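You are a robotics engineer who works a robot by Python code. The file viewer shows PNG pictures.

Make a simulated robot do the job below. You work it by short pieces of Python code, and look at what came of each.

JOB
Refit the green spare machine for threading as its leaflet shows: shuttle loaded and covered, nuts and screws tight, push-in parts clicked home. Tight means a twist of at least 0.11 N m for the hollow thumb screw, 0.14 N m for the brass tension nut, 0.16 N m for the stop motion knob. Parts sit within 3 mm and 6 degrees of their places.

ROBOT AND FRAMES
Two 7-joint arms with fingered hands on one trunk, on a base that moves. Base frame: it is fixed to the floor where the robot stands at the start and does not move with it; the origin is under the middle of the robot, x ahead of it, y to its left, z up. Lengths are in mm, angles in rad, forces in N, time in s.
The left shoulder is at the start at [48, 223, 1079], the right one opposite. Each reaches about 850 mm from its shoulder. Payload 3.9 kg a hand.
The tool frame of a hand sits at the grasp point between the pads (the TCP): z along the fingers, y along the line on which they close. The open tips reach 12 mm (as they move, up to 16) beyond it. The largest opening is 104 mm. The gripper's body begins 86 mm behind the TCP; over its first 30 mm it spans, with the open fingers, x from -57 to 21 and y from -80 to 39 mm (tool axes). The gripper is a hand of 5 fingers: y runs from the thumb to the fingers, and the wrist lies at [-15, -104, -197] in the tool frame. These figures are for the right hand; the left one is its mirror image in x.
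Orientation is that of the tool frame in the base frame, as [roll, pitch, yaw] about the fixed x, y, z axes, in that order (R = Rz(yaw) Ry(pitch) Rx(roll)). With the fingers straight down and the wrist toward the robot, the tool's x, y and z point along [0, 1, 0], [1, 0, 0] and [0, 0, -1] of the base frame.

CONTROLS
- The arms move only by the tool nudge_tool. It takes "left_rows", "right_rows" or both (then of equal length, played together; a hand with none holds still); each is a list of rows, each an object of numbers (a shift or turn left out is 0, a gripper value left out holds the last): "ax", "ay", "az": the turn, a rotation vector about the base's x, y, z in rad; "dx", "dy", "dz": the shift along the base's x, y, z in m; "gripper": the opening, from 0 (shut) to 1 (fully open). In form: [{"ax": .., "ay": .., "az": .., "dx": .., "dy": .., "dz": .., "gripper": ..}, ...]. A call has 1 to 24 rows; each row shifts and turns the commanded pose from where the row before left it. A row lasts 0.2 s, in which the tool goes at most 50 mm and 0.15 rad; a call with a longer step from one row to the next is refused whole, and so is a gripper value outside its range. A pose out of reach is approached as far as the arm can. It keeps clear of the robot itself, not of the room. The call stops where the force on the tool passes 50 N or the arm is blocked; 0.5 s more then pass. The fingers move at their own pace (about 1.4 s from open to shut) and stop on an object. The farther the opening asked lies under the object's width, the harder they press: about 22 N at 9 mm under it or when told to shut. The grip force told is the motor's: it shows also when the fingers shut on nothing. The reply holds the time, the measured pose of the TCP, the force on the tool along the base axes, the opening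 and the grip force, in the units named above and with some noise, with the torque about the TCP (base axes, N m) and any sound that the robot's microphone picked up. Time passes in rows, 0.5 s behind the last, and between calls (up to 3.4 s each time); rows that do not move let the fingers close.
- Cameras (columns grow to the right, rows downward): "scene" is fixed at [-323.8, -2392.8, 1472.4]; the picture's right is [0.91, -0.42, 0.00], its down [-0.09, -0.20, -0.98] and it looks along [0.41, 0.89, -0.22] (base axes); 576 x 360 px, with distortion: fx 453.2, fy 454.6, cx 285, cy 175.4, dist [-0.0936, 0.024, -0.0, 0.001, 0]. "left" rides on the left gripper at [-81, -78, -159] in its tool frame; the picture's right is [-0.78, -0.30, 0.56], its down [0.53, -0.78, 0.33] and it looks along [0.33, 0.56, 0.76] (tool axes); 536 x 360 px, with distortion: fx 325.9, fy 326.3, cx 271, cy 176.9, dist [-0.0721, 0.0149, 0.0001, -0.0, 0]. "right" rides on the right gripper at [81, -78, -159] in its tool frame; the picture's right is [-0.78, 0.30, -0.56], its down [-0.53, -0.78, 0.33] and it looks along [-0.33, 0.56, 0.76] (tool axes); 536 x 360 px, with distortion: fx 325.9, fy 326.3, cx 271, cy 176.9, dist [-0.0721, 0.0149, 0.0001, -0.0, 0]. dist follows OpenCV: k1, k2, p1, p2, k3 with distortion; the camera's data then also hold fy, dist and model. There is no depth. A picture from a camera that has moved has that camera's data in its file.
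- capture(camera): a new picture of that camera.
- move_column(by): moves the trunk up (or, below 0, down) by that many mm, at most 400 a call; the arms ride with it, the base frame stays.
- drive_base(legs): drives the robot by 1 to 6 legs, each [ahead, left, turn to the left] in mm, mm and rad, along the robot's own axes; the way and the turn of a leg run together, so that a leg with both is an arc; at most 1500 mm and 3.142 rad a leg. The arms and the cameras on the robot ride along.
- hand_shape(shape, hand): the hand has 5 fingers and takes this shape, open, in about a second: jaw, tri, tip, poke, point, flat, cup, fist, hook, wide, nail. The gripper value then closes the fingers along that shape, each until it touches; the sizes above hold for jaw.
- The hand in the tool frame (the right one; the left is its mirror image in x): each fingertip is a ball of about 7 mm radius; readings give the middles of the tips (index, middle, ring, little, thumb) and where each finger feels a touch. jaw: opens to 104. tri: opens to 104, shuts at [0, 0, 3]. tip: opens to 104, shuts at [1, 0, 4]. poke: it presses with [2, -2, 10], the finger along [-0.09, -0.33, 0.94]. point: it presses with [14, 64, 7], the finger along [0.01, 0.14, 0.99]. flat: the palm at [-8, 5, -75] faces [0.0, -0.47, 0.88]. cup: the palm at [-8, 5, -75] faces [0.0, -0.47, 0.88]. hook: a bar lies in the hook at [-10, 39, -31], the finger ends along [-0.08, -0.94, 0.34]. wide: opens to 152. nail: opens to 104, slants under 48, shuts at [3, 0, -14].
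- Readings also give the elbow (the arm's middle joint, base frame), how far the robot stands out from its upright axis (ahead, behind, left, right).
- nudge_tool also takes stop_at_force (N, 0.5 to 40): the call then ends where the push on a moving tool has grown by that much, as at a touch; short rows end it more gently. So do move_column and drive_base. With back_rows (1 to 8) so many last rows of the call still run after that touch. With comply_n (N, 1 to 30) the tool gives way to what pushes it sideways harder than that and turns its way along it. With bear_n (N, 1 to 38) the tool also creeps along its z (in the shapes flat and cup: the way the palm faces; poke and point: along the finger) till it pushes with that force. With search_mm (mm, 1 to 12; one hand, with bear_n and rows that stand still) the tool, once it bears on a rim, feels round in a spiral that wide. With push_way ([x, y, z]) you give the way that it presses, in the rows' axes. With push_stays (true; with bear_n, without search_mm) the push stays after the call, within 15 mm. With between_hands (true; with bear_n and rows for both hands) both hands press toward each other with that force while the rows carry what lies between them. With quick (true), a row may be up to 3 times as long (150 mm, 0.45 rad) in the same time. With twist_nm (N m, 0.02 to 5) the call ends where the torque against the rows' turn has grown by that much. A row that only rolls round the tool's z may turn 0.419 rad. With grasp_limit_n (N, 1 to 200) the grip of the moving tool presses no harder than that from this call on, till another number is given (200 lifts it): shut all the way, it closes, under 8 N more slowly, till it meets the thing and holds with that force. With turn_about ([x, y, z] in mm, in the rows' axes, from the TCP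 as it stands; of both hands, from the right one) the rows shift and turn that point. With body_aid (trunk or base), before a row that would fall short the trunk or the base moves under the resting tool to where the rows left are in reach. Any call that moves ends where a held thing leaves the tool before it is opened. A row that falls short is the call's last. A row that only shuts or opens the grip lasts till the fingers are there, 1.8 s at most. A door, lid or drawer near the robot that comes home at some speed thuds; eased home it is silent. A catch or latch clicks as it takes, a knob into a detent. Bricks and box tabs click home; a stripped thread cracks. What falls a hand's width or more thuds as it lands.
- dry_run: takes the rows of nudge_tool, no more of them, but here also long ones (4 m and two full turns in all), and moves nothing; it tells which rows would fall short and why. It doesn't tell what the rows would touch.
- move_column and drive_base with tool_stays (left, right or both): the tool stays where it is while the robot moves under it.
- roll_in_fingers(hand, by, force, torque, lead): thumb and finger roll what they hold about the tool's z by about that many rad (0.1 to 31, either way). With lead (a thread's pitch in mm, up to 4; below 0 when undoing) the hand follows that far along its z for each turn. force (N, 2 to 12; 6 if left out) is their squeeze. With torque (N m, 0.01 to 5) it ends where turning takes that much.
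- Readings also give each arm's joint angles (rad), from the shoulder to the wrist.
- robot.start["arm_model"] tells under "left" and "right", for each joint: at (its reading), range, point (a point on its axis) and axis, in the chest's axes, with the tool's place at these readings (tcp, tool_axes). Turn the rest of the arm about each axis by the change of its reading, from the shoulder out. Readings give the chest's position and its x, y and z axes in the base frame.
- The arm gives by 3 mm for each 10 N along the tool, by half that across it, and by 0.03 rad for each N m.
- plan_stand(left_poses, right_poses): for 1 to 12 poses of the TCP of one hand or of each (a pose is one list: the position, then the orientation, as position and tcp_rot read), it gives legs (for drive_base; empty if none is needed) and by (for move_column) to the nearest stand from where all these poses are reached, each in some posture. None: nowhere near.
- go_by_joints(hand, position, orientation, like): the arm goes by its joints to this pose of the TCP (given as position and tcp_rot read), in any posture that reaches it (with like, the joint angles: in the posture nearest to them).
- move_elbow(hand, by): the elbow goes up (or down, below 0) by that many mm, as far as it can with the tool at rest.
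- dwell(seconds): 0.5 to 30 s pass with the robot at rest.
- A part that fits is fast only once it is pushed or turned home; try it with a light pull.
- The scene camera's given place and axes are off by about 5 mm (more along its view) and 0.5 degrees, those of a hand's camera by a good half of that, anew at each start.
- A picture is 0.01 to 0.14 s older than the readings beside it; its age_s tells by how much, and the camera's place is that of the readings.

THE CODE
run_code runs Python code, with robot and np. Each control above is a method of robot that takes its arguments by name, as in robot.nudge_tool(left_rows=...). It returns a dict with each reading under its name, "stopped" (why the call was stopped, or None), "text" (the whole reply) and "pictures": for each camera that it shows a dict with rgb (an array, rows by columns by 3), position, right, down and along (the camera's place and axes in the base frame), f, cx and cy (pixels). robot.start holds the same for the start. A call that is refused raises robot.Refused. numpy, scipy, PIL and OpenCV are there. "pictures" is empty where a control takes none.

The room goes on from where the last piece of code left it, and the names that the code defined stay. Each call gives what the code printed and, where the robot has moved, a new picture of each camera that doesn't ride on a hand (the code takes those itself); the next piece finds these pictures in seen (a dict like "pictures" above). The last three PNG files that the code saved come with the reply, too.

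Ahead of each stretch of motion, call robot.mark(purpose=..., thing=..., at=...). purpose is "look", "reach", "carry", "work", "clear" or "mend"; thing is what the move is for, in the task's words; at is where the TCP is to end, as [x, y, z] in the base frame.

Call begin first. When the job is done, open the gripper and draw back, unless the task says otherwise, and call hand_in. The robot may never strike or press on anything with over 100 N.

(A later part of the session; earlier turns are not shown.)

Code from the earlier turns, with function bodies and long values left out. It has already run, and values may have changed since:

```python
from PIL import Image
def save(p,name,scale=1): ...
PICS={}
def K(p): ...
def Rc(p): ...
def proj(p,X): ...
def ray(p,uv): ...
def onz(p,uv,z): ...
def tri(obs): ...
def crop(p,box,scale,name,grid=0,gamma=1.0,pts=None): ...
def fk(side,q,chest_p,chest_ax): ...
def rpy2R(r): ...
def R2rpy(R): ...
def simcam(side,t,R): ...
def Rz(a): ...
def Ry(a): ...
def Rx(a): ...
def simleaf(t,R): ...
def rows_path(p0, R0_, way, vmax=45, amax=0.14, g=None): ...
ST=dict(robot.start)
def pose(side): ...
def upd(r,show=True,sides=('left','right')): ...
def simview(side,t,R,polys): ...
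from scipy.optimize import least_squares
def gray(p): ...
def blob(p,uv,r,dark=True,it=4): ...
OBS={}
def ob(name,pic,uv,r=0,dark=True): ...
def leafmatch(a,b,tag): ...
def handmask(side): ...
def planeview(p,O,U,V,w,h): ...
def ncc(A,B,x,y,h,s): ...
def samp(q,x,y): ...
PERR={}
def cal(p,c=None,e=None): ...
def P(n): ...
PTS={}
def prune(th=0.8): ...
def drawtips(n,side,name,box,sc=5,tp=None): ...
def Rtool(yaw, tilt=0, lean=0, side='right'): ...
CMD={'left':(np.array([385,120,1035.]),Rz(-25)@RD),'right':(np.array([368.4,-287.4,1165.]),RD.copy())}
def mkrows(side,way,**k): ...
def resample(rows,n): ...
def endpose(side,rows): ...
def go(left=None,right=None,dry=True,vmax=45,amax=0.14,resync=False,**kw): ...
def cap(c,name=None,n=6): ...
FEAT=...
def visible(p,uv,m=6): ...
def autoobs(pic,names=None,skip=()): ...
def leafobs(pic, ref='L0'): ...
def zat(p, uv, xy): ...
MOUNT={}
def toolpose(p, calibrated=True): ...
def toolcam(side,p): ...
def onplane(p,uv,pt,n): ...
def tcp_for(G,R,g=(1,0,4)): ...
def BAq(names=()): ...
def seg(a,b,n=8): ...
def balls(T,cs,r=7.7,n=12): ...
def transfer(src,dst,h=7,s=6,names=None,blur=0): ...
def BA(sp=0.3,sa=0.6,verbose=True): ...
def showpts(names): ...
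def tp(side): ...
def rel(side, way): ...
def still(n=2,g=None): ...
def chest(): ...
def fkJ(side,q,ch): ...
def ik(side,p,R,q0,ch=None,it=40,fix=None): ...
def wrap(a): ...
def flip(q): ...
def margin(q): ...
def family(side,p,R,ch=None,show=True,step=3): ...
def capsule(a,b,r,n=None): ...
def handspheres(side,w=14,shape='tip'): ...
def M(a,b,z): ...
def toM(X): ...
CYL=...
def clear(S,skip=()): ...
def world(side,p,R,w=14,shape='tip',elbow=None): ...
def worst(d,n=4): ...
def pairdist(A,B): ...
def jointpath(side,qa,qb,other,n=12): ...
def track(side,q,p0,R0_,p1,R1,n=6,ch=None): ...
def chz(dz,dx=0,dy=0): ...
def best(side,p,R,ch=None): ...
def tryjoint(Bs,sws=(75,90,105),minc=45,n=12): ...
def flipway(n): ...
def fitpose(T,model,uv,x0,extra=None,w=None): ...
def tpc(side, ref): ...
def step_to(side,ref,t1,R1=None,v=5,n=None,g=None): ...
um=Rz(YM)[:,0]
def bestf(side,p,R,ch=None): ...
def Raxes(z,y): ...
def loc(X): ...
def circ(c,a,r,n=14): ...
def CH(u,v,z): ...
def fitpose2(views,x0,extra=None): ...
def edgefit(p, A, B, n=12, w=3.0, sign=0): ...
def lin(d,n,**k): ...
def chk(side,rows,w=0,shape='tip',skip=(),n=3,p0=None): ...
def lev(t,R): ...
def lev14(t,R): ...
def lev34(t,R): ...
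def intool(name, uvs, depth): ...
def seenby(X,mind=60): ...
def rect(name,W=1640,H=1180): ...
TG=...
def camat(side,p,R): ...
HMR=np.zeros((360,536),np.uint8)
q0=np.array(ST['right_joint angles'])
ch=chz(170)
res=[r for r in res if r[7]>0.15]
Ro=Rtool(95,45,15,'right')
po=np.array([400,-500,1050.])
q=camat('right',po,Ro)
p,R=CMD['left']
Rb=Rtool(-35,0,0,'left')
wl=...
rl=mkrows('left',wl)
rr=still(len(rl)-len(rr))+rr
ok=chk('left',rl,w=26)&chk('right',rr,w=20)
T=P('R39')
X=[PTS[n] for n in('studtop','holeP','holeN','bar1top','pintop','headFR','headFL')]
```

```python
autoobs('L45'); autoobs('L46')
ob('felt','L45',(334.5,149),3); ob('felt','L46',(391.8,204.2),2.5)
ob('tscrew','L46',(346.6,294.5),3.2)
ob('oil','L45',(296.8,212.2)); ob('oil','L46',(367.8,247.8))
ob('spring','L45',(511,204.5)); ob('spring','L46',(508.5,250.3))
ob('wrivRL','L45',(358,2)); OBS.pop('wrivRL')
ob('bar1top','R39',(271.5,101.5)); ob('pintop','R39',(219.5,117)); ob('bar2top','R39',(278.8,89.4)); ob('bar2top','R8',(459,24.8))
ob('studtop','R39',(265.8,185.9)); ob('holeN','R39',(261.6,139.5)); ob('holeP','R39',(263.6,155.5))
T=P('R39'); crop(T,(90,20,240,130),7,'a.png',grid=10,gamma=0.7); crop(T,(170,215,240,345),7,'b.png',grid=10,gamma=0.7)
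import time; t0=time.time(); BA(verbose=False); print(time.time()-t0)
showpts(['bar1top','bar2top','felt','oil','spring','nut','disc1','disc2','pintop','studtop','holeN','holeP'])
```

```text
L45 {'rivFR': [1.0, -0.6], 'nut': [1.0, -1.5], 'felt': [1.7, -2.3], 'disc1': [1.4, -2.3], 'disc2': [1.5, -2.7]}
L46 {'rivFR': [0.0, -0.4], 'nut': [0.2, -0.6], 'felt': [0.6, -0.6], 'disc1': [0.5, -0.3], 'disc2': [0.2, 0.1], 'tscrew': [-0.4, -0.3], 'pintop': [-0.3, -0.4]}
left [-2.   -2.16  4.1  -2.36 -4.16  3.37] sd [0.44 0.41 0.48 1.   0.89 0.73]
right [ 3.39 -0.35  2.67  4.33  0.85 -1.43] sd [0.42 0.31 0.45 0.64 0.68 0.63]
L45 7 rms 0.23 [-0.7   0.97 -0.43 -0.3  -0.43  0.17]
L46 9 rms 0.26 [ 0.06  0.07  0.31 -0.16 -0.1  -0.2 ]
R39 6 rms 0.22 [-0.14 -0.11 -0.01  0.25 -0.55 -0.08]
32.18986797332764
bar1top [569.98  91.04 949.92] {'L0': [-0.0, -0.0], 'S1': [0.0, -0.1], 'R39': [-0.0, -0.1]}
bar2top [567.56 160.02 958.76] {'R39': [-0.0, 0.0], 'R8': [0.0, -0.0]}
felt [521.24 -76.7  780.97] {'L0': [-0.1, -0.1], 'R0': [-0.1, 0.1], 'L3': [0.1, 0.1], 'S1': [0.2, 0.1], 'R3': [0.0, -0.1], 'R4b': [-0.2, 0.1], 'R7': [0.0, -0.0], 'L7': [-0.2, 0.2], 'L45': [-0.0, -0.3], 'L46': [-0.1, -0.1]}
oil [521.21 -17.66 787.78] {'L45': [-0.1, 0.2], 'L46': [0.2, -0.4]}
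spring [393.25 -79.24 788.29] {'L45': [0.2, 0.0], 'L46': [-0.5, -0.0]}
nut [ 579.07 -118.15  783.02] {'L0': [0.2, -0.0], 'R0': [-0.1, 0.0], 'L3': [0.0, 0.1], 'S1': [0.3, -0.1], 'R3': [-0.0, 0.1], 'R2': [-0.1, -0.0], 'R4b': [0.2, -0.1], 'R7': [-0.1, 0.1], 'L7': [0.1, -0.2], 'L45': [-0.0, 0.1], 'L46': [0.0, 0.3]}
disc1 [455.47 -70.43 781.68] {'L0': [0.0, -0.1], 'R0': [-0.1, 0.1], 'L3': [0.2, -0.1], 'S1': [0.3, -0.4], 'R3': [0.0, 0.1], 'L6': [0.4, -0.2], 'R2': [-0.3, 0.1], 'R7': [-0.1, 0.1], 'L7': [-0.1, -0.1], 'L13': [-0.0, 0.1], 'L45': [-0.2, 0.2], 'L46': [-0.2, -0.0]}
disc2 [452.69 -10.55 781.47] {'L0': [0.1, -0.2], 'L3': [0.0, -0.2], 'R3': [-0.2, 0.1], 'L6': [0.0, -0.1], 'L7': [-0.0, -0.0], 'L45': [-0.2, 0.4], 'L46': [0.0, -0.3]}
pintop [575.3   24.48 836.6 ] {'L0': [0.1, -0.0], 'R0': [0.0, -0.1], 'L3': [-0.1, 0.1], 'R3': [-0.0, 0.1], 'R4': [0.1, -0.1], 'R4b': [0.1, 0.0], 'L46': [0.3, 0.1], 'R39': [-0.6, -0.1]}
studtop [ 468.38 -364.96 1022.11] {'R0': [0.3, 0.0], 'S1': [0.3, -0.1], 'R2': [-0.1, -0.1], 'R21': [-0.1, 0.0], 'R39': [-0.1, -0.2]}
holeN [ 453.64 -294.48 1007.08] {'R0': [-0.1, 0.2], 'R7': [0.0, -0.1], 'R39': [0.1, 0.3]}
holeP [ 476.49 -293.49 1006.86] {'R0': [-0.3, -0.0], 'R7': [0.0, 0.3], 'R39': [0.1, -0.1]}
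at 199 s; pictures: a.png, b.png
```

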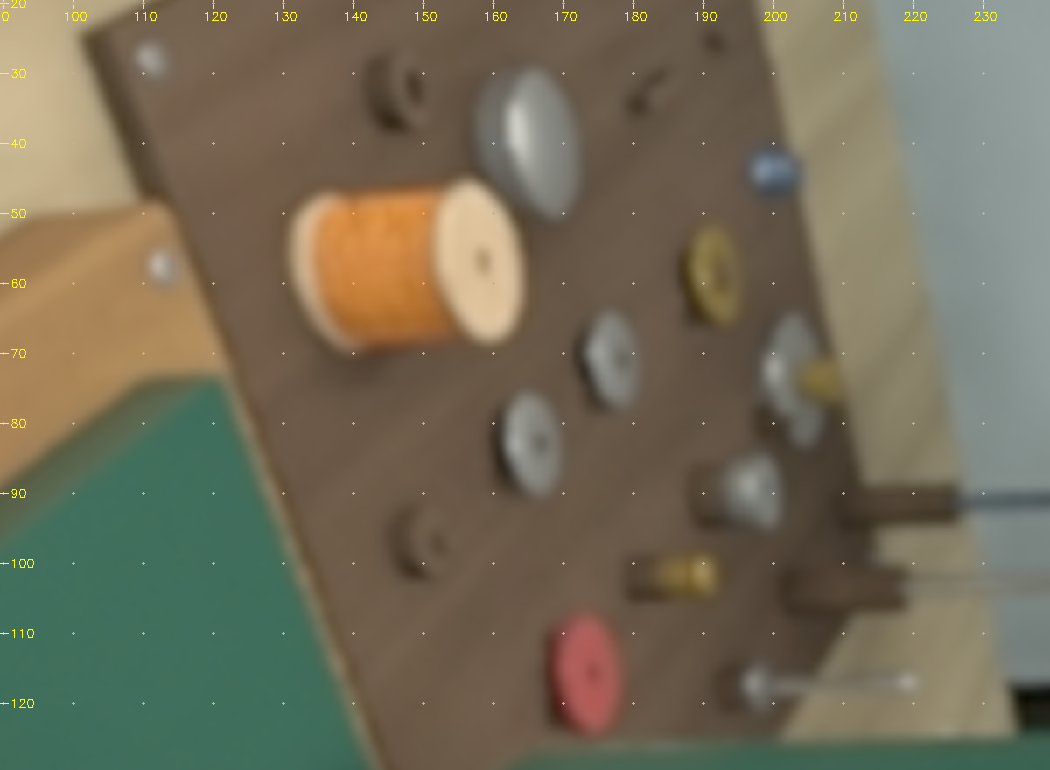

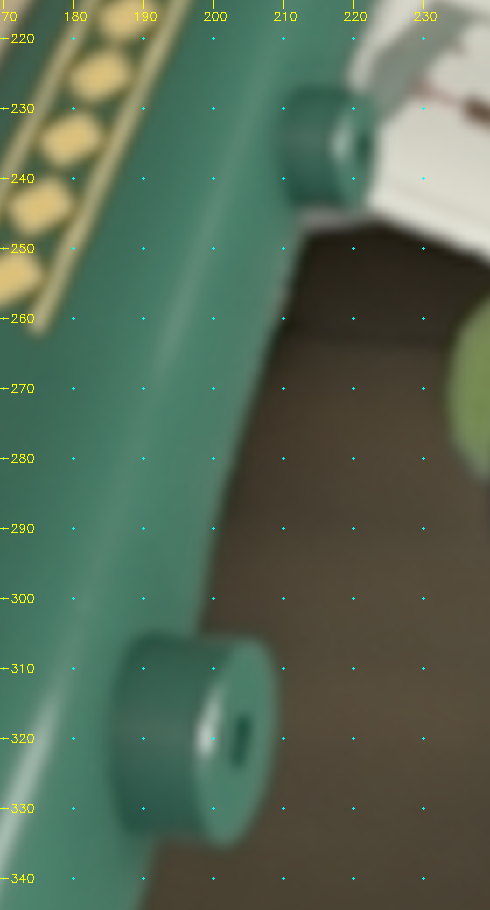

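```python
ob('oilB','R39',(221.3,235.3)); ob('pinB','R39',(204,320.4)); ob('spool','R39',(158.7,56.8)); ob('felt','R39',(174.4,115.7)); ob('rivNR','R39',(111.2,28.2)); ob('wrivFL','R39',(112.7,57.4))
ob('oil','R39',(191,101.8)); ob('bee','R39',(202.5,43.8)); ob('cover','R39',(208,73.8))
CYL['bar1']=(570,91,6,950); CYL['bar2']=(567.6,160,5,959)
way=rel('left',[(np.array([550,72,1000.]),Rb,0.27),(np.array([570,91,972.]),Rb,0.27,20)])
rows=mkrows('left',way)
if chk('left',rows,w=28):
    r=go(left=rows+still(2),grasp_limit_n=200)
    T=cal(cap('left','L47')); tt,RR=toolpose(PICS['L47']); print(tt)
    tips=np.array(ST['left_fingertips'])[[0,4]]@RR.T+tt
    crop(T,(250,190,390,330),7,'a.png',grid=10,gamma=0.7,pts=np.vstack([proj(T,[PTS['bar1top']]),balls(T,tips)]))
    Q=cal(cap('right','R40')); crop(Q,(250,70,320,130),12,'b.png',grid=10,gamma=0.7,pts=proj(Q,tips))
```

```text
5 rows; least clearance [('bar1', (16, 5)), ('bar2', (43, 5)), ('pin', (134, 5)), ('cover', (169, 5)), ('tscrew', (177, 5))]
every row is in reach
t 201.7 stopped: None
  left [570.7, 93.5, 971.5] [-3.141, 0.001, 0.96] F [-0.7, 0.3, -0.3] T [-0.01, 0.02, -0.03] w 25.5 gf 0.0
   tips [-0.3, 21.8, 4.0] [0.0, -20.6, 2.9] elbow [191.1, 181.2, 1140.2] q [0.946, 0.908, -0.764, 1.197, 1.445, -1.122, -0.553] err [-0.26  1.86 -0.1 ]
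   > left_mean force: [-0.03, -0.2, -0.26]
   > right_mean force: [0.05, -0.05, -0.15]
[570.07  92.99 970.71]
at 202 s; pictures: scene, a.png, b.png
```

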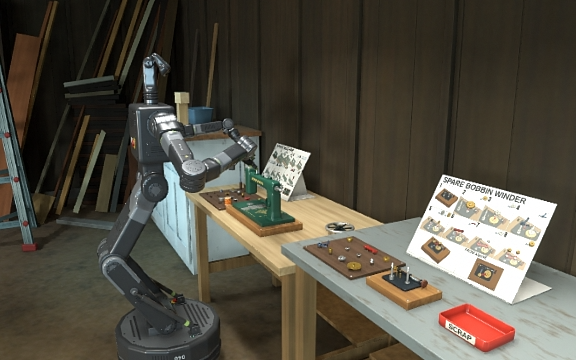

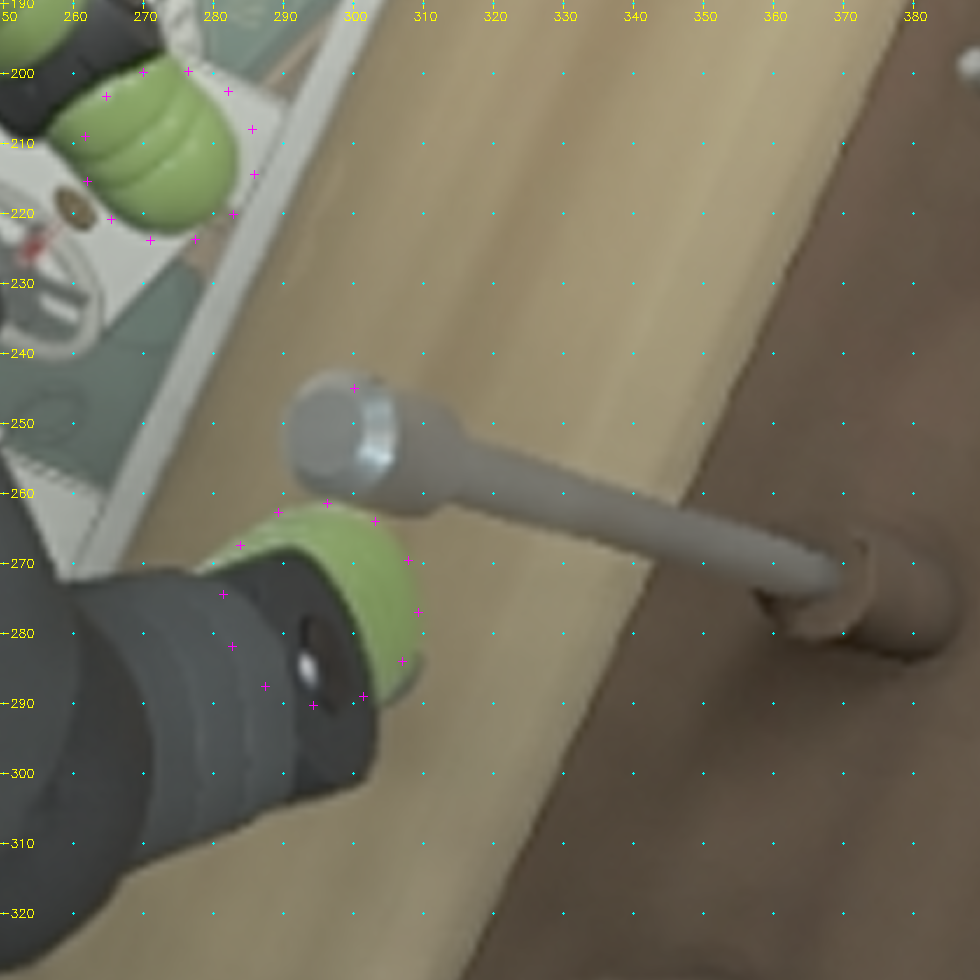

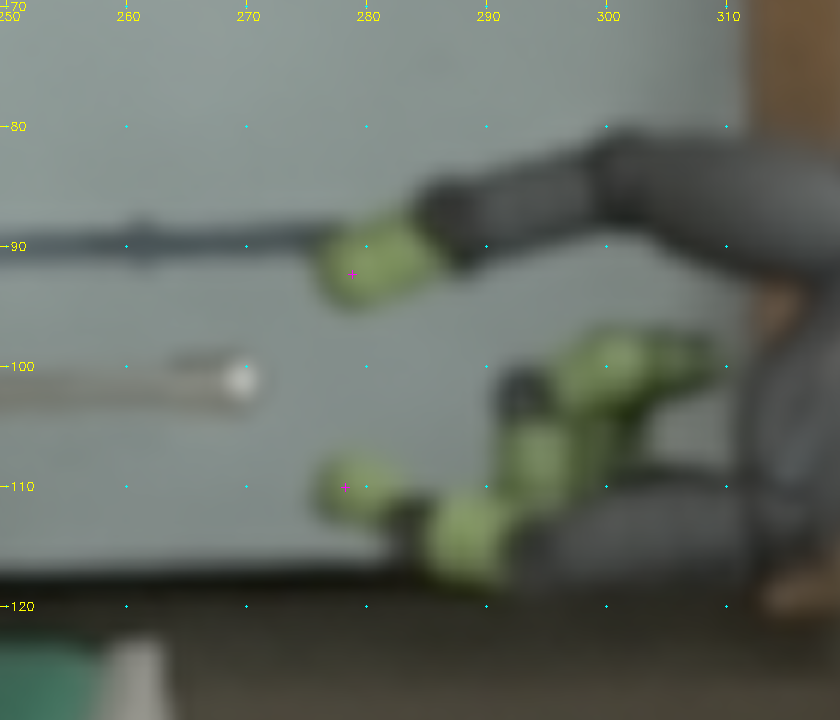

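```python
X,e=tri([(T,(295.4,251.3)),(Q,(271.3,101.3))])[:2]; print(X,e,'rel tcp',X-tt, 'tool',RR.T@(X-tt))
print(onz(T,(295.4,251.3),950),'holder top',onz(T,(366,272.5),825))
# the bar's axis: the point where it enters the holder
d=ray(T,(365.8,272.2)); d=np.ravel(d); s=((X[:2]-T['position'][:2])@d[:2])/(d[:2]@d[:2]); print('entry',T['position']+s*d)
print(RR.T@(tips.mean(0)-tt))
```

```text
[571.59  96.1  948.92] [0.06, 0.06] rel tcp [  1.51   3.11 -21.78] tool [ 3.51 -0.53 21.77]
[[570.88  95.96 950.  ]] holder top [[567.84  94.88 825.  ]]
entry [571.71  95.58 814.47]
[-0.15  0.6   3.45]
at 202 s; pictures: none, as the robot has not moved
```

```python
ob('bar1top','L47',(295.4,251.3)); PTS['bar1top']=X
d=RR@np.array([3.1,-0.8,0])
r=go(left=lin(d+[0,0,-8],1)+lin([0,0,-16.8],2)+still(1))
T=cal(cap('left','L48')); i1=crop(T,(250,190,390,330),5,None,grid=10,gamma=0.7)
r=go(left=still(2,0.0),grasp_limit_n=8)
T=cal(cap('left','L49')); i2=crop(T,(250,190,390,330),5,None,grid=10,gamma=0.7)
Image.fromarray(np.hstack([i1,i2])).save('a.png')
```

```text
t 202.7 stopped: None
  left [571.5, 95.8, 948.8] [-3.141, 0.001, 0.96] F [0.3, -0.8, -0.5] T [-0.01, -0.04, -0.01] w 25.5 gf 0.0
   tips [-0.3, 21.8, 4.0] [0.0, -20.6, 2.9] elbow [193.0, 174.7, 1136.3] q [0.913, 0.888, -0.763, 1.161, 1.447, -1.084, -0.593] err [-0.57  1.16  2.01]
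t 204.4 stopped: None
  left [571.5, 95.9, 948.7] [-3.141, 0.001, 0.96] F [-0.1, 0.4, -1.0] T [-0.02, 0.0, 0.02] w 8.2 gf 8.0
   tips [-0.7, 10.2, 4.2] [-0.1, -11.9, 3.0] elbow [193.9, 178.8, 1135.1] q [0.913, 0.89, -0.763, 1.161, 1.447, -1.084, -0.593] err [-0.57  1.26  1.91]
   > left_mean force: [0.12, 0.14, 0.09]
   > left_touch: [[0.5, 4.8, 3.3], -, -, -, [0.6, -6.0, 2.8]]
   > right_mean force: [0.16, -0.05, -0.18]
at 204 s; pictures: scene, a.png
```

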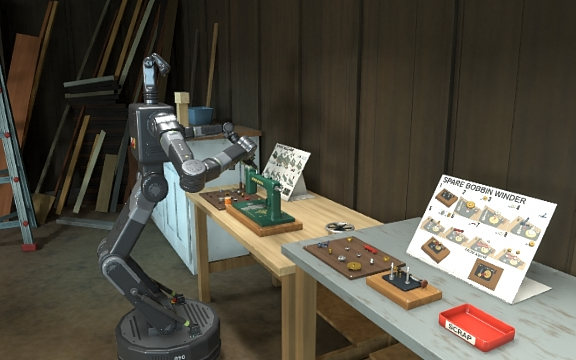

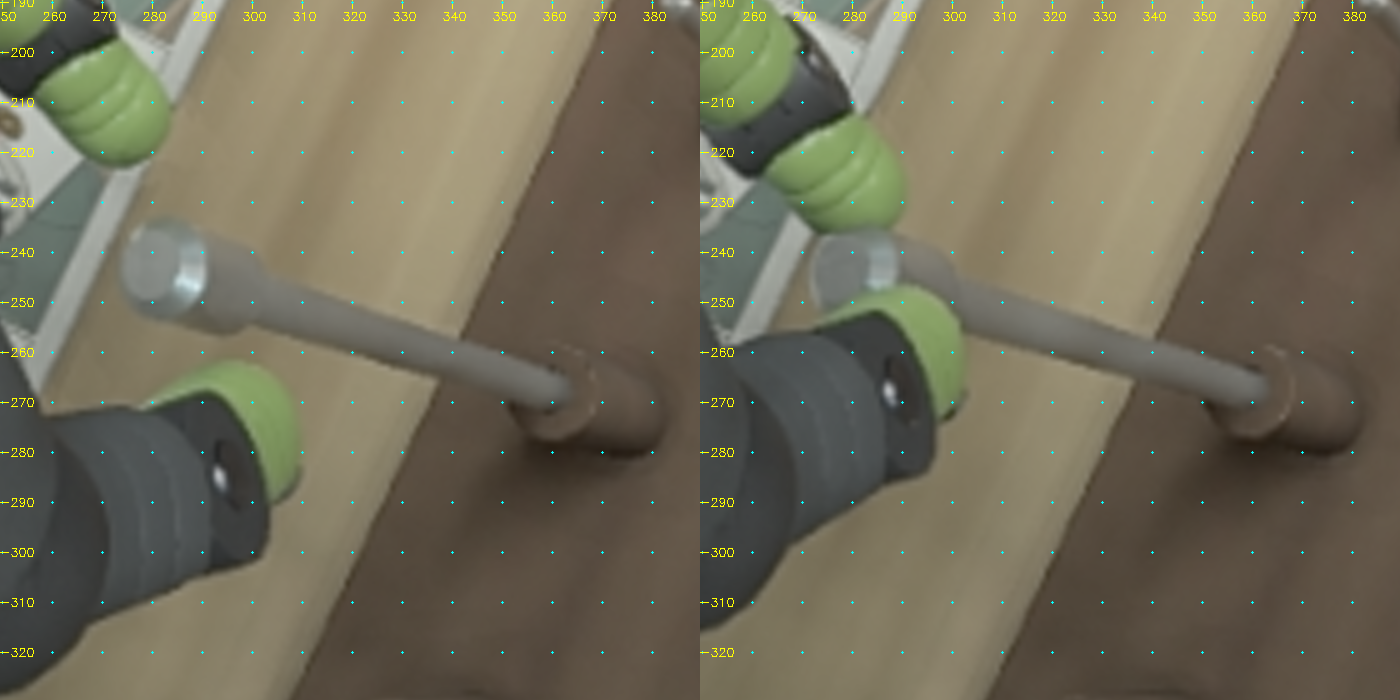

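```python
robot.mark(purpose='carry',thing='needle bar',at=[454,-294,1027])
p,R=CMD['left']; Rh=Rtool(-60,0,0,'left')
off=np.array([1.0,-0.8,0])
way=[(p+[0,0,16],R,None,8),(p+[0,0,62],R,None,16),(p+[-12,-30,115],Rtool(-38,0,0,'left'),None,30),(np.array([490,-130,1185.]),Rtool(-52,0,0,'left'),None,42),(np.array([460,-255,1205.]),Rh,None,40),(np.array([452.5,-295,1203.]),Rh,None,20)]
rows=mkrows('left',way)
if chk('left',rows,w=8,skip=('bar1',)):
    r=go(left=rows+still(2))
    T=cal(cap('left','L50')); tt,RR=toolpose(PICS['L50']); print(tt)
    crop(T,(260,200,420,330),7,'a.png',grid=10,gamma=0.7,pts=proj(T,[PTS['holeN'],PTS['holeP']]))
    Q=cal(cap('right','R41')); crop(Q,(240,100,360,180),9,'b.png',grid=10,gamma=0.7,pts=proj(Q,[PTS['holeN'],PTS['holeP']]))
```

```text
21 rows; least clearance [('bar2', (37, 1)), ('pin', (121, 1)), ('cover', (155, 1)), ('tscrew', (162, 1)), ('table', (172, 1))]
every row is in reach
t 210.0 stopped: None
  left [452.7, -291.1, 1203.0] [3.14, 0.003, 0.526] F [-0.1, -0.1, -0.4] T [-0.01, 0.01, 0.03] w 7.1 gf 8.0
   tips [-0.7, 10.2, 4.2] [-1.4, -12.5, 3.0] elbow [318.6, 38.6, 1227.3] q [1.433, 0.382, -0.913, 1.712, 1.381, -1.548, 0.185] err [0.2 3.9 0. ]
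   > left_mean force: [-0.03, 0.17, -0.64]
   > left_touch: [[-0.3, 4.8, 4.5], -, -, -, [0.4, -6.5, 2.0]]
   > right_mean force: [0.17, 0.08, -0.15]
[ 452.6  -292.73 1203.65]
at 210 s; pictures: scene, a.png, b.png
```

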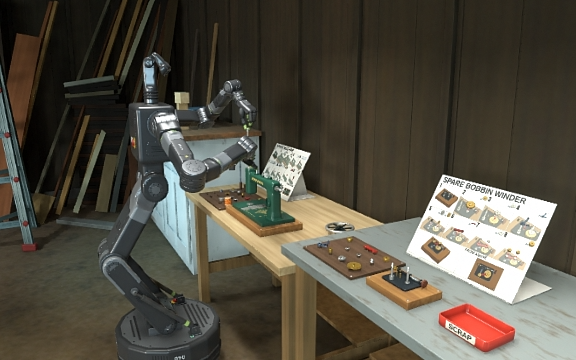

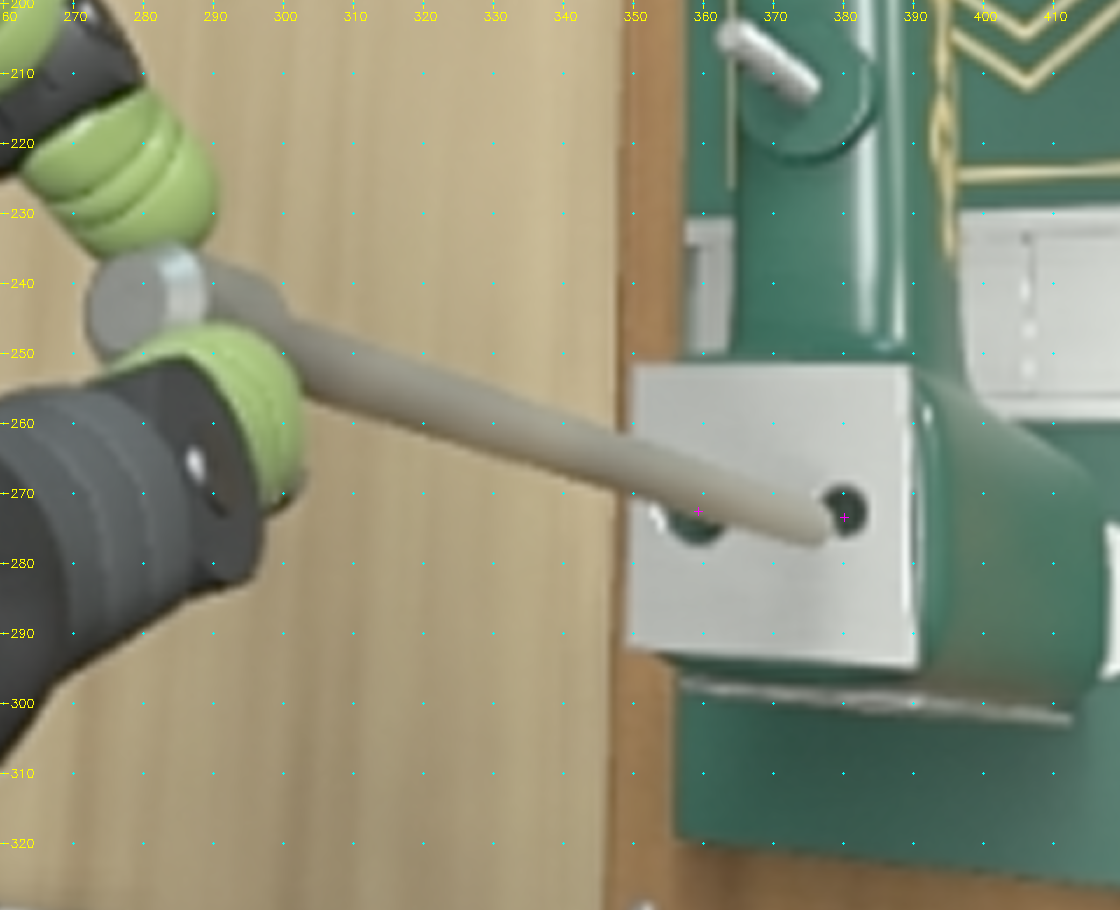

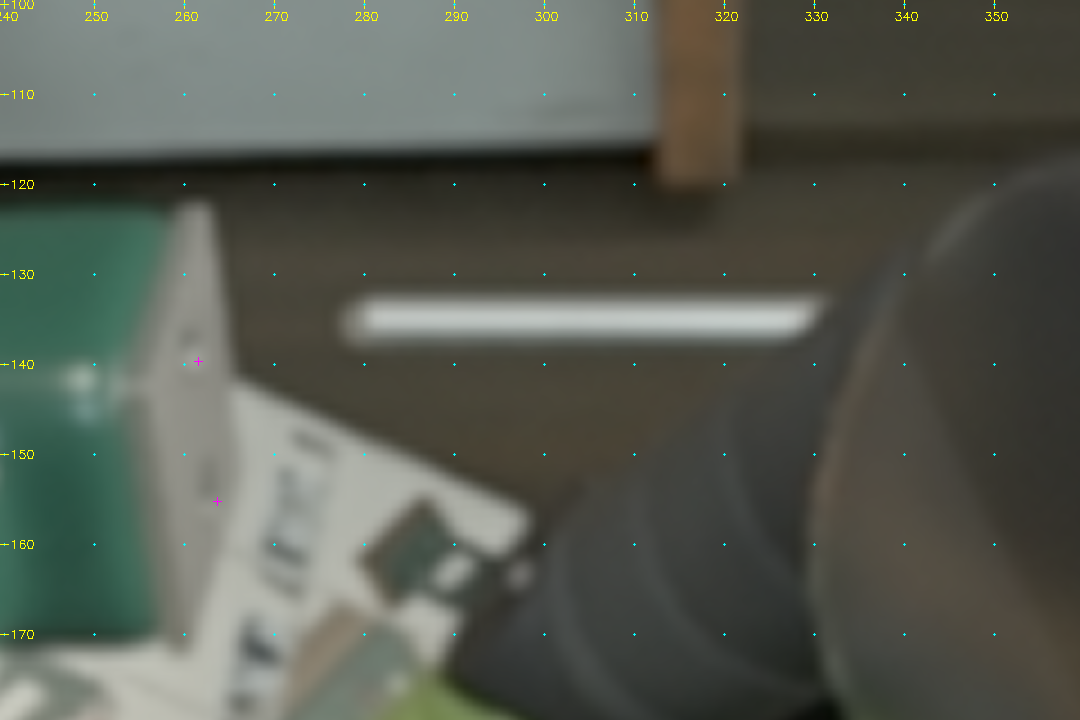

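```python
def resect(pic,extra=None,sp=1.2,sa=2.0,show=True):
    p=PICS[pic]; ob_=[(PTS[n],OBS[n][pic]) for n in OBS if pic in OBS[n] and n in PTS]+(extra or [])
    X=np.array([a for a,b in ob_],float); uv=np.array([b for a,b in ob_],float); W=np.array([sp]*3+[sa]*3)
    f=lambda e: np.r_[((proj(cal(p,None,e),X)-uv)/0.25).ravel(),e/W]
    s=least_squares(f,np.zeros(6),loss='soft_l1',f_scale=2); PERR[pic]=s.x
    if show: print(pic,len(X),'rms %.2f'%np.sqrt(((proj(P(pic),X)-uv)**2).mean()),s.x)
    return P(pic)
# fixed patches on the machine for the parked right camera
Q0=P('R39'); RP=[]
for uv,z in [((249.6,142.8),1000),((237.8,153.2),990),((213,161.5),965),((198,187),962),((176,243),962),((204,320.4),None),((221.3,235.3),None),((52,145),813),((120,145),813),((52,234),813),((112.7,57.4),794),((111.2,28.2),770.5),((158.7,56.8),810.4),((230,178),988)]:
    if z is None: z=PTS['pinB'][2] if 'pinB' in PTS else 995
    RP.append((np.ravel(onz(Q0,uv,z)),uv))
def rfix(name,ref='R39',pts=None,thr=0.95):
    g0=gray(PICS[ref]).astype(np.float32); g1=gray(PICS[name]).astype(np.float32); ex_=[]
    for X,(u,v) in (pts or RP):
        x,y=int(round(u)),int(round(v)); m=ncc(g0,g1,x,y,7,6)
        if m and m[2]>thr: ex_.append((X,(m[0]+u-x,m[1]+v-y)))
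    return resect(name,ex_)
Q=rfix('R41')
crop(T,(340,190,400,300),9,'a.png',grid=5,gamma=0.8)
ob('holeN','L50',(380,272.3),4.5); ob('studtop','L50',(364,204.6)); print(OBS['holeN'])
T=resect('L50')
tip,e=tri([(T,(374.8,274.3)),(Q,(278,135.4))])[:2]; print(tip,e,'to hole',PTS['holeN']-tip)
tt,RR=toolpose(PICS['L50']); print('tcp',tt,'tip in tool',RR.T@(tip-tt))
mid,e=tri([(T,(374.8,274.3)),(Q,(278,135.4))])[:2]
crop(Q,(240,100,360,180),9,'b.png',grid=10,gamma=0.7,pts=proj(Q,[PTS['holeN'],PTS['holeP'],tip,tip+[0,0,50],tip+(tt+RR@[1.3,-0.3,3.5]-tip)*0.3]))
```

```text
R41 12 rms 0.24 [ 0.2   0.44 -0.66 -1.87  2.59 -1.38]
{'R0': (211.7, 201), 'R7': (230.2, 151.6), 'R39': (261.6, 139.5), 'L50': (380.44, 272.36)}
L50 2 rms 0.42 [ 0.12  0.58 -0.27 -0.08  0.57  2.  ]
[ 451.99 -290.55 1028.01] [0.39, 0.39] to hole [  1.65  -3.93 -20.92]
tcp [ 452.36 -292.1  1203.57] tip in tool [  1.19  -1.69 175.57]
at 210 s; pictures: a.png, b.png
```

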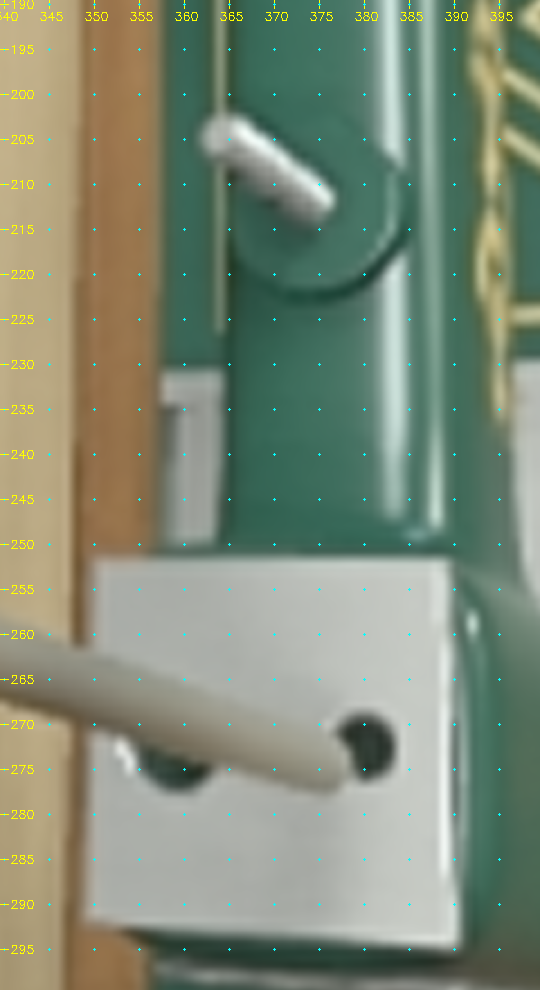

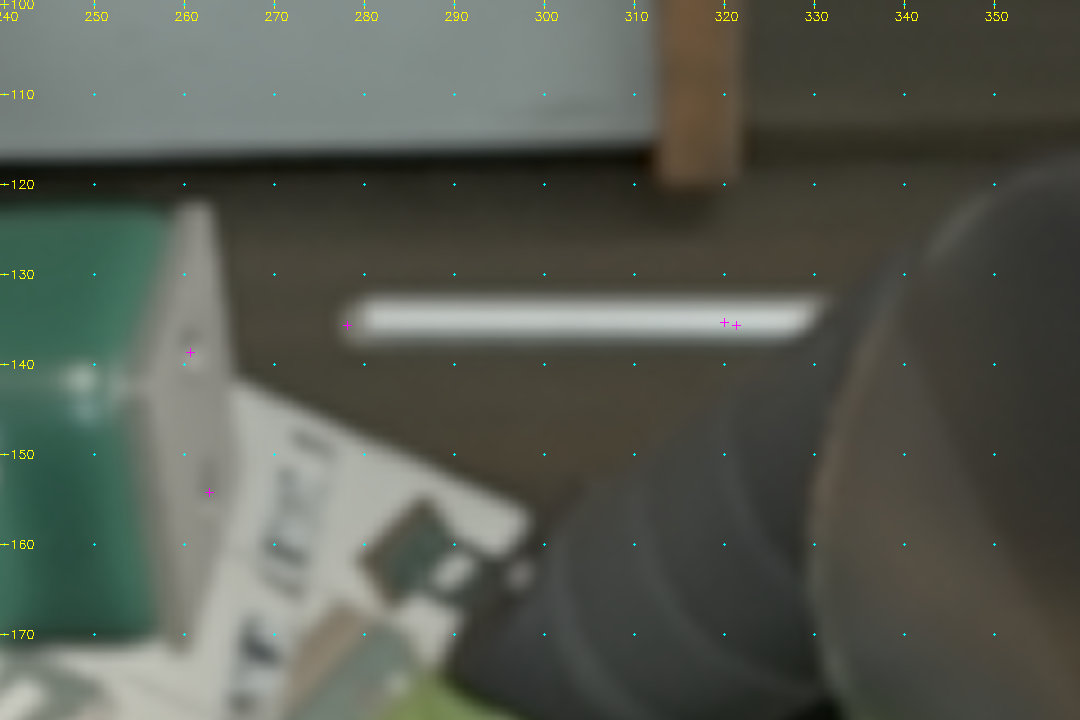

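```python
r=go(left=lin([1.8,-3.9,-17.5],3)+still(2))
T=cal(cap('left','L51')); cap('right','R42'); Q=rfix('R42')
i1=crop(T,(350,245,400,295),14,None,grid=5,gamma=0.8)
i2=crop(Q,(250,120,300,170),14,None,grid=5,gamma=0.7,pts=proj(Q,[PTS['holeN'],PTS['holeN']+[0,0,20],PTS['holeN']+[0,0,40]]))
Image.fromarray(np.hstack([i1,i2])).save('a.png')
```

```text
t 211.2 stopped: None
  left [454.4, -296.4, 1185.9] [3.14, 0.003, 0.526] F [-0.1, -0.7, -1.4] T [0.04, -0.02, 0.02] w 7.1 gf 8.1
   tips [-0.7, 10.2, 4.2] [-1.4, -12.5, 3.0] elbow [320.9, 37.8, 1217.6] q [1.403, 0.38, -0.93, 1.723, 1.353, -1.524, 0.185] err [0.1 2.5 0.4]
   > left_mean force: [0.23, -0.11, -0.56]
   > left_touch: [[-1.1, 4.5, 3.6], -, -, -, [0.1, -6.0, 2.4]]
   > right_mean force: [-0.13, 0.15, 0.02]
R42 12 rms 0.17 [ 0.26  0.33  0.24 -1.3   2.11 -1.65]
at 211 s; pictures: scene, a.png
```

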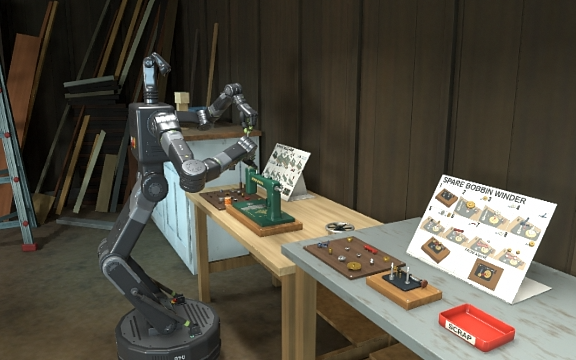

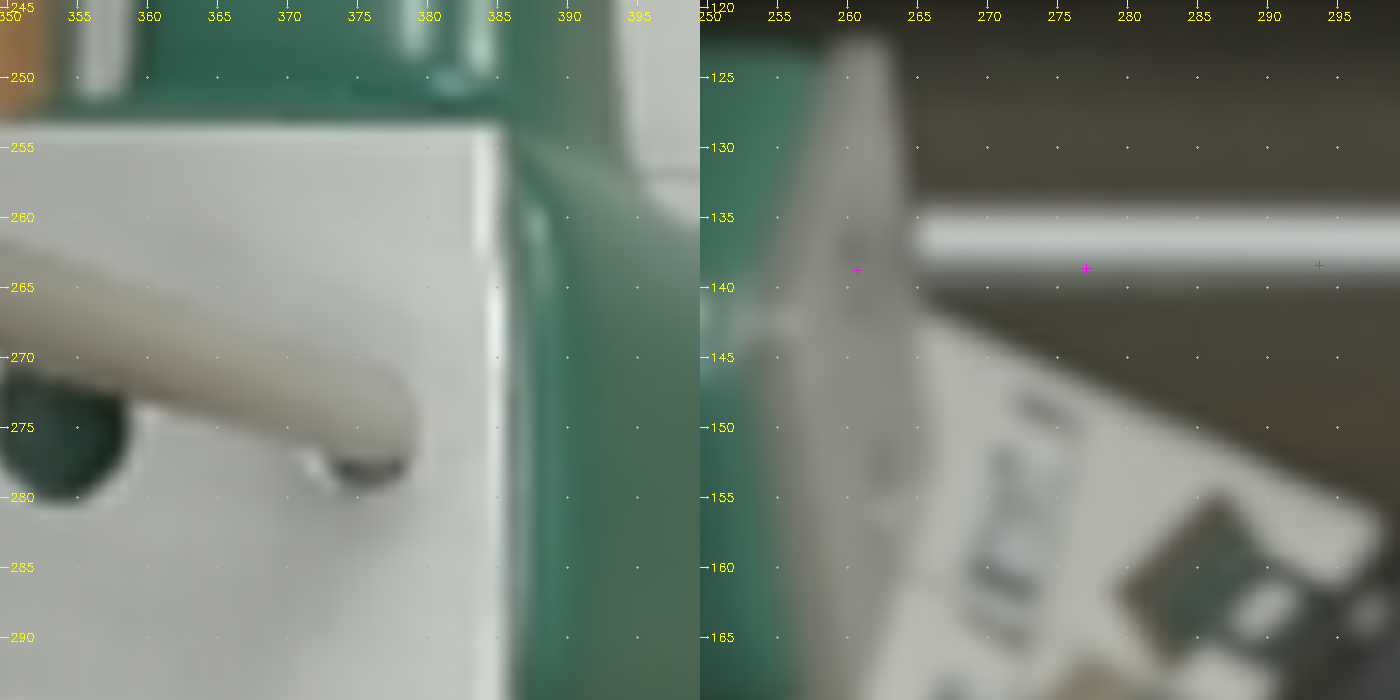

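```python
r=go(left=lin([2.1,1.1,-1],1)+lin([0,0,-12],4)+lin([0,0,-135],9),stop_at_force=3)
T=cal(cap('left','L52')); cap('right','R43'); Q=rfix('R43')
i1=crop(T,(250,190,390,330),5,None,grid=10,gamma=0.8)
i2=crop(Q,(120,90,320,190),5,None,grid=10,gamma=0.7)
Image.fromarray(i1).save('a.png'); Image.fromarray(i2).save('b.png')
```

```text
t 217.5 stopped: stopped in row 13 (left hand): the force on the tool changed by as much as was asked; the commanded pose now lies on the row's line, as far along as the tool got
  left [454.5, -295.4, 1060.9] [3.14, 0.003, 0.526] F [-1.2, 0.1, -0.9] T [-0.03, -0.04, 0.0] w 8.3 gf 8.3
   tips [-0.7, 9.0, 3.4] [-1.4, -12.5, 3.0] elbow [293.3, 56.4, 1146.7] q [1.178, 0.452, -1.045, 1.799, 1.187, -1.326, 0.147] err [0. 0. 0.]
   > left_touch: [[-0.1, 5.0, 5.1], -, -, -, [0.0, -5.1, 3.1]]
   > stopped in row 13 (left hand): the force on the tool changed by as much as was asked; the commanded pose now lies on the row's line, as far along as the tool got
R43 13 rms 0.10 [ 0.59  0.65  0.39 -0.17  1.38 -1.69]
at 218 s; pictures: scene, a.png, b.png
```

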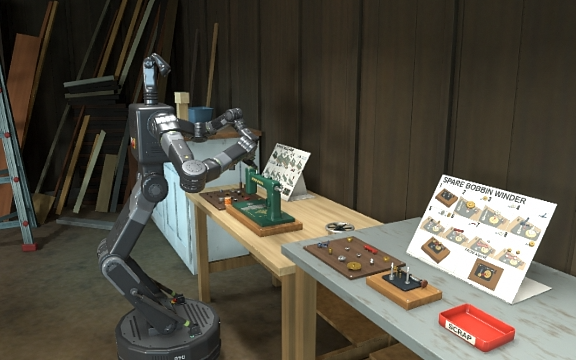

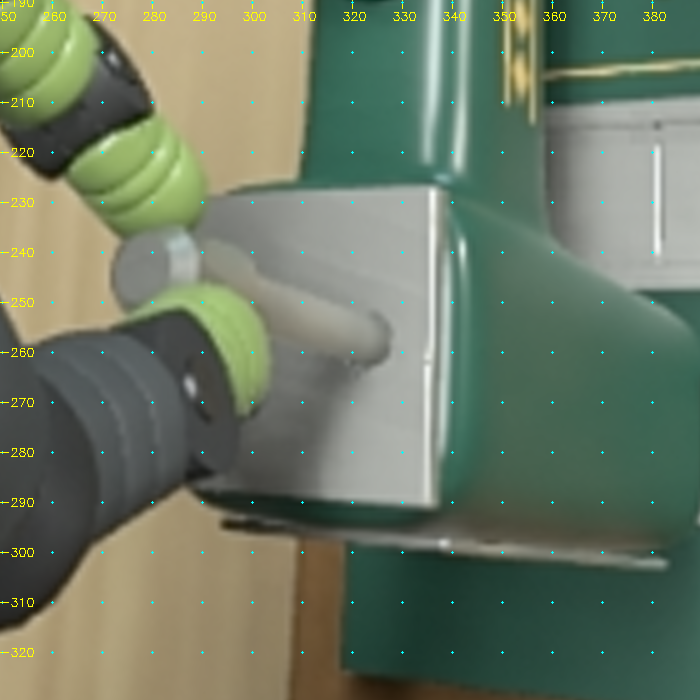

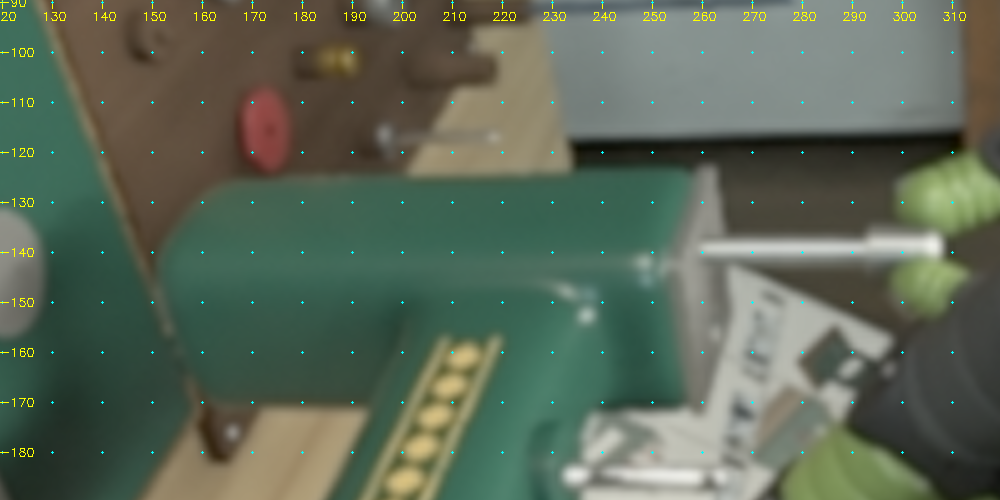

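```python
r=go(left=lin([-0.6,0,-5],1)+lin([0,0,-28],3)+lin([0,0,-9],4),stop_at_force=4)
T=cal(cap('left','L53')); cap('right','R44'); Q=rfix('R44')
i1=crop(T,(250,190,390,330),5,None,grid=10,gamma=0.8)
i2=crop(Q,(90,100,300,180),5,None,grid=10,gamma=0.7)
Image.fromarray(i1).save('a.png'); Image.fromarray(i2).save('b.png')
```

```text
t 220.0 stopped: None
  left [453.4, -296.4, 1022.1] [3.141, 0.004, 0.523] F [-3.2, -0.1, 1.3] T [-0.01, -0.02, 0.04] w 8.4 gf 8.3
   tips [-0.7, 9.0, 3.4] [0.1, -12.3, 2.4] elbow [283.1, 63.0, 1127.7] q [1.103, 0.459, -1.079, 1.791, 1.127, -1.26, 0.12] err [-0.5 -1.   3.2]
   > left_touch: [[-0.3, 5.1, 3.3], -, -, -, [0.5, -7.4, 3.0]]
R44 14 rms 0.13 [-0.35  0.02  1.21 -0.9   0.55 -0.72]
at 220 s; pictures: scene, a.png, b.png
```

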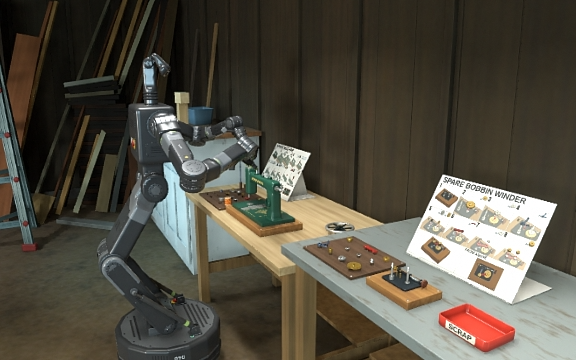

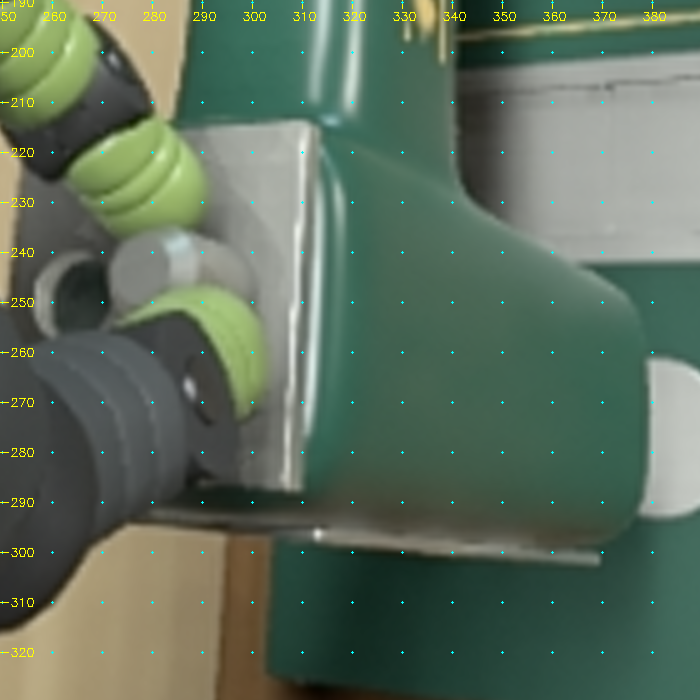

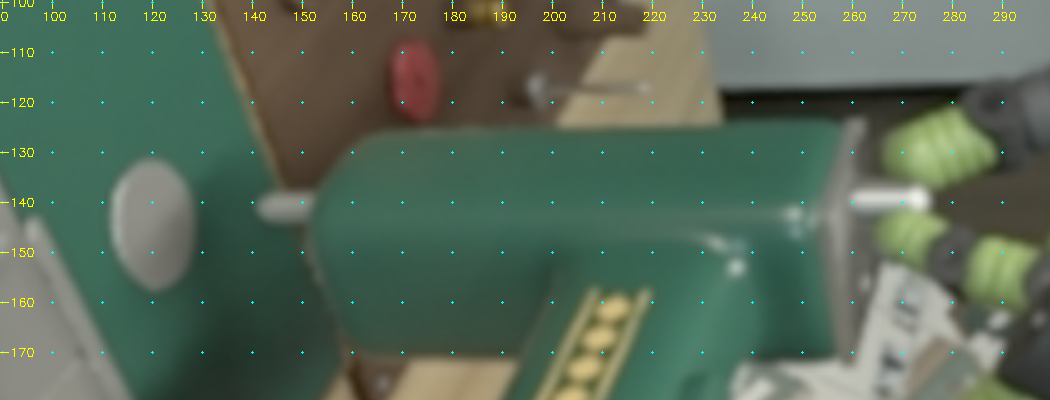

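```python
robot.mark(purpose='clear',thing='needle bar',at=[454,-295,1055])
CMD['left']=pose('left'); p,R=CMD['left']
r=go(left=[dict(gripper=0.22,dx=-0.0005)]+still(1,0.22),grasp_limit_n=200)
CYL.pop('bar1'); CYL['nbar']=(453.6,-294.5,6,1026)
robot.mark(purpose='reach',thing='presser bar',at=[568,163,958])
p,R=CMD['left']
way=[(p+[0,0,25],R,0.22,25),(p+[15,70,40],Rtool(-56,0,0,'left'),0.22),(np.array([555,130,1010.]),Rb,0.22),(np.array([568.5,164,982.]),Rb,0.22,25)]
rows=mkrows('left',way)
if chk('left',rows,w=22):
    r=go(left=rows+still(2))
    T=cal(cap('left','L54')); tt,RR=toolpose(PICS['L54']); print(tt)
    crop(T,(250,190,390,330),7,'a.png',grid=10,gamma=0.7)
    cap('right','R45'); Q=rfix('R45'); crop(Q,(245,70,315,160),10,'b.png',grid=10,gamma=0.7)
```

```text
t 221.7 stopped: None
  left [455.4, -296.5, 1021.3] [3.141, 0.004, 0.524] F [-0.7, 0.0, -0.5] T [0.02, -0.03, 0.0] w 22.5 gf 0.1
   tips [0.1, 18.1, 3.9] [-0.1, -19.1, 3.4] elbow [281.3, 62.1, 1126.4] q [1.105, 0.457, -1.079, 1.789, 1.126, -1.26, 0.122] err [ 2.5 -0.1 -0.8]
14 rows; least clearance [('nbar', (13, 1)), ('bar2', (15, 14)), ('head', (27, 1)), ('stud', (41, 1)), ('arm', (49, 1))]
every row is in reach
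t 225.7 stopped: None
  left [571.3, 163.5, 981.1] [3.14, -0.001, 0.962] F [1.0, -0.5, 0.5] T [0.02, 0.01, 0.0] w 22.5 gf 0.0
   tips [0.1, 18.1, 3.9] [-0.1, -19.1, 3.4] elbow [195.7, 184.3, 1157.5] q [1.012, 0.929, -0.749, 0.984, 1.539, -1.185, -0.777] err [ 2.8 -0.5 -0.9]
   > left_mean force: [0.32, 0.49, 0.08]
   > right_mean force: [-0.23, -0.2, 0.07]
[571.11 162.27 979.27]
R45 12 rms 0.18 [ 1.06  0.41  0.51 -0.04 -1.   -2.03]
at 226 s; pictures: scene, a.png, b.png
```

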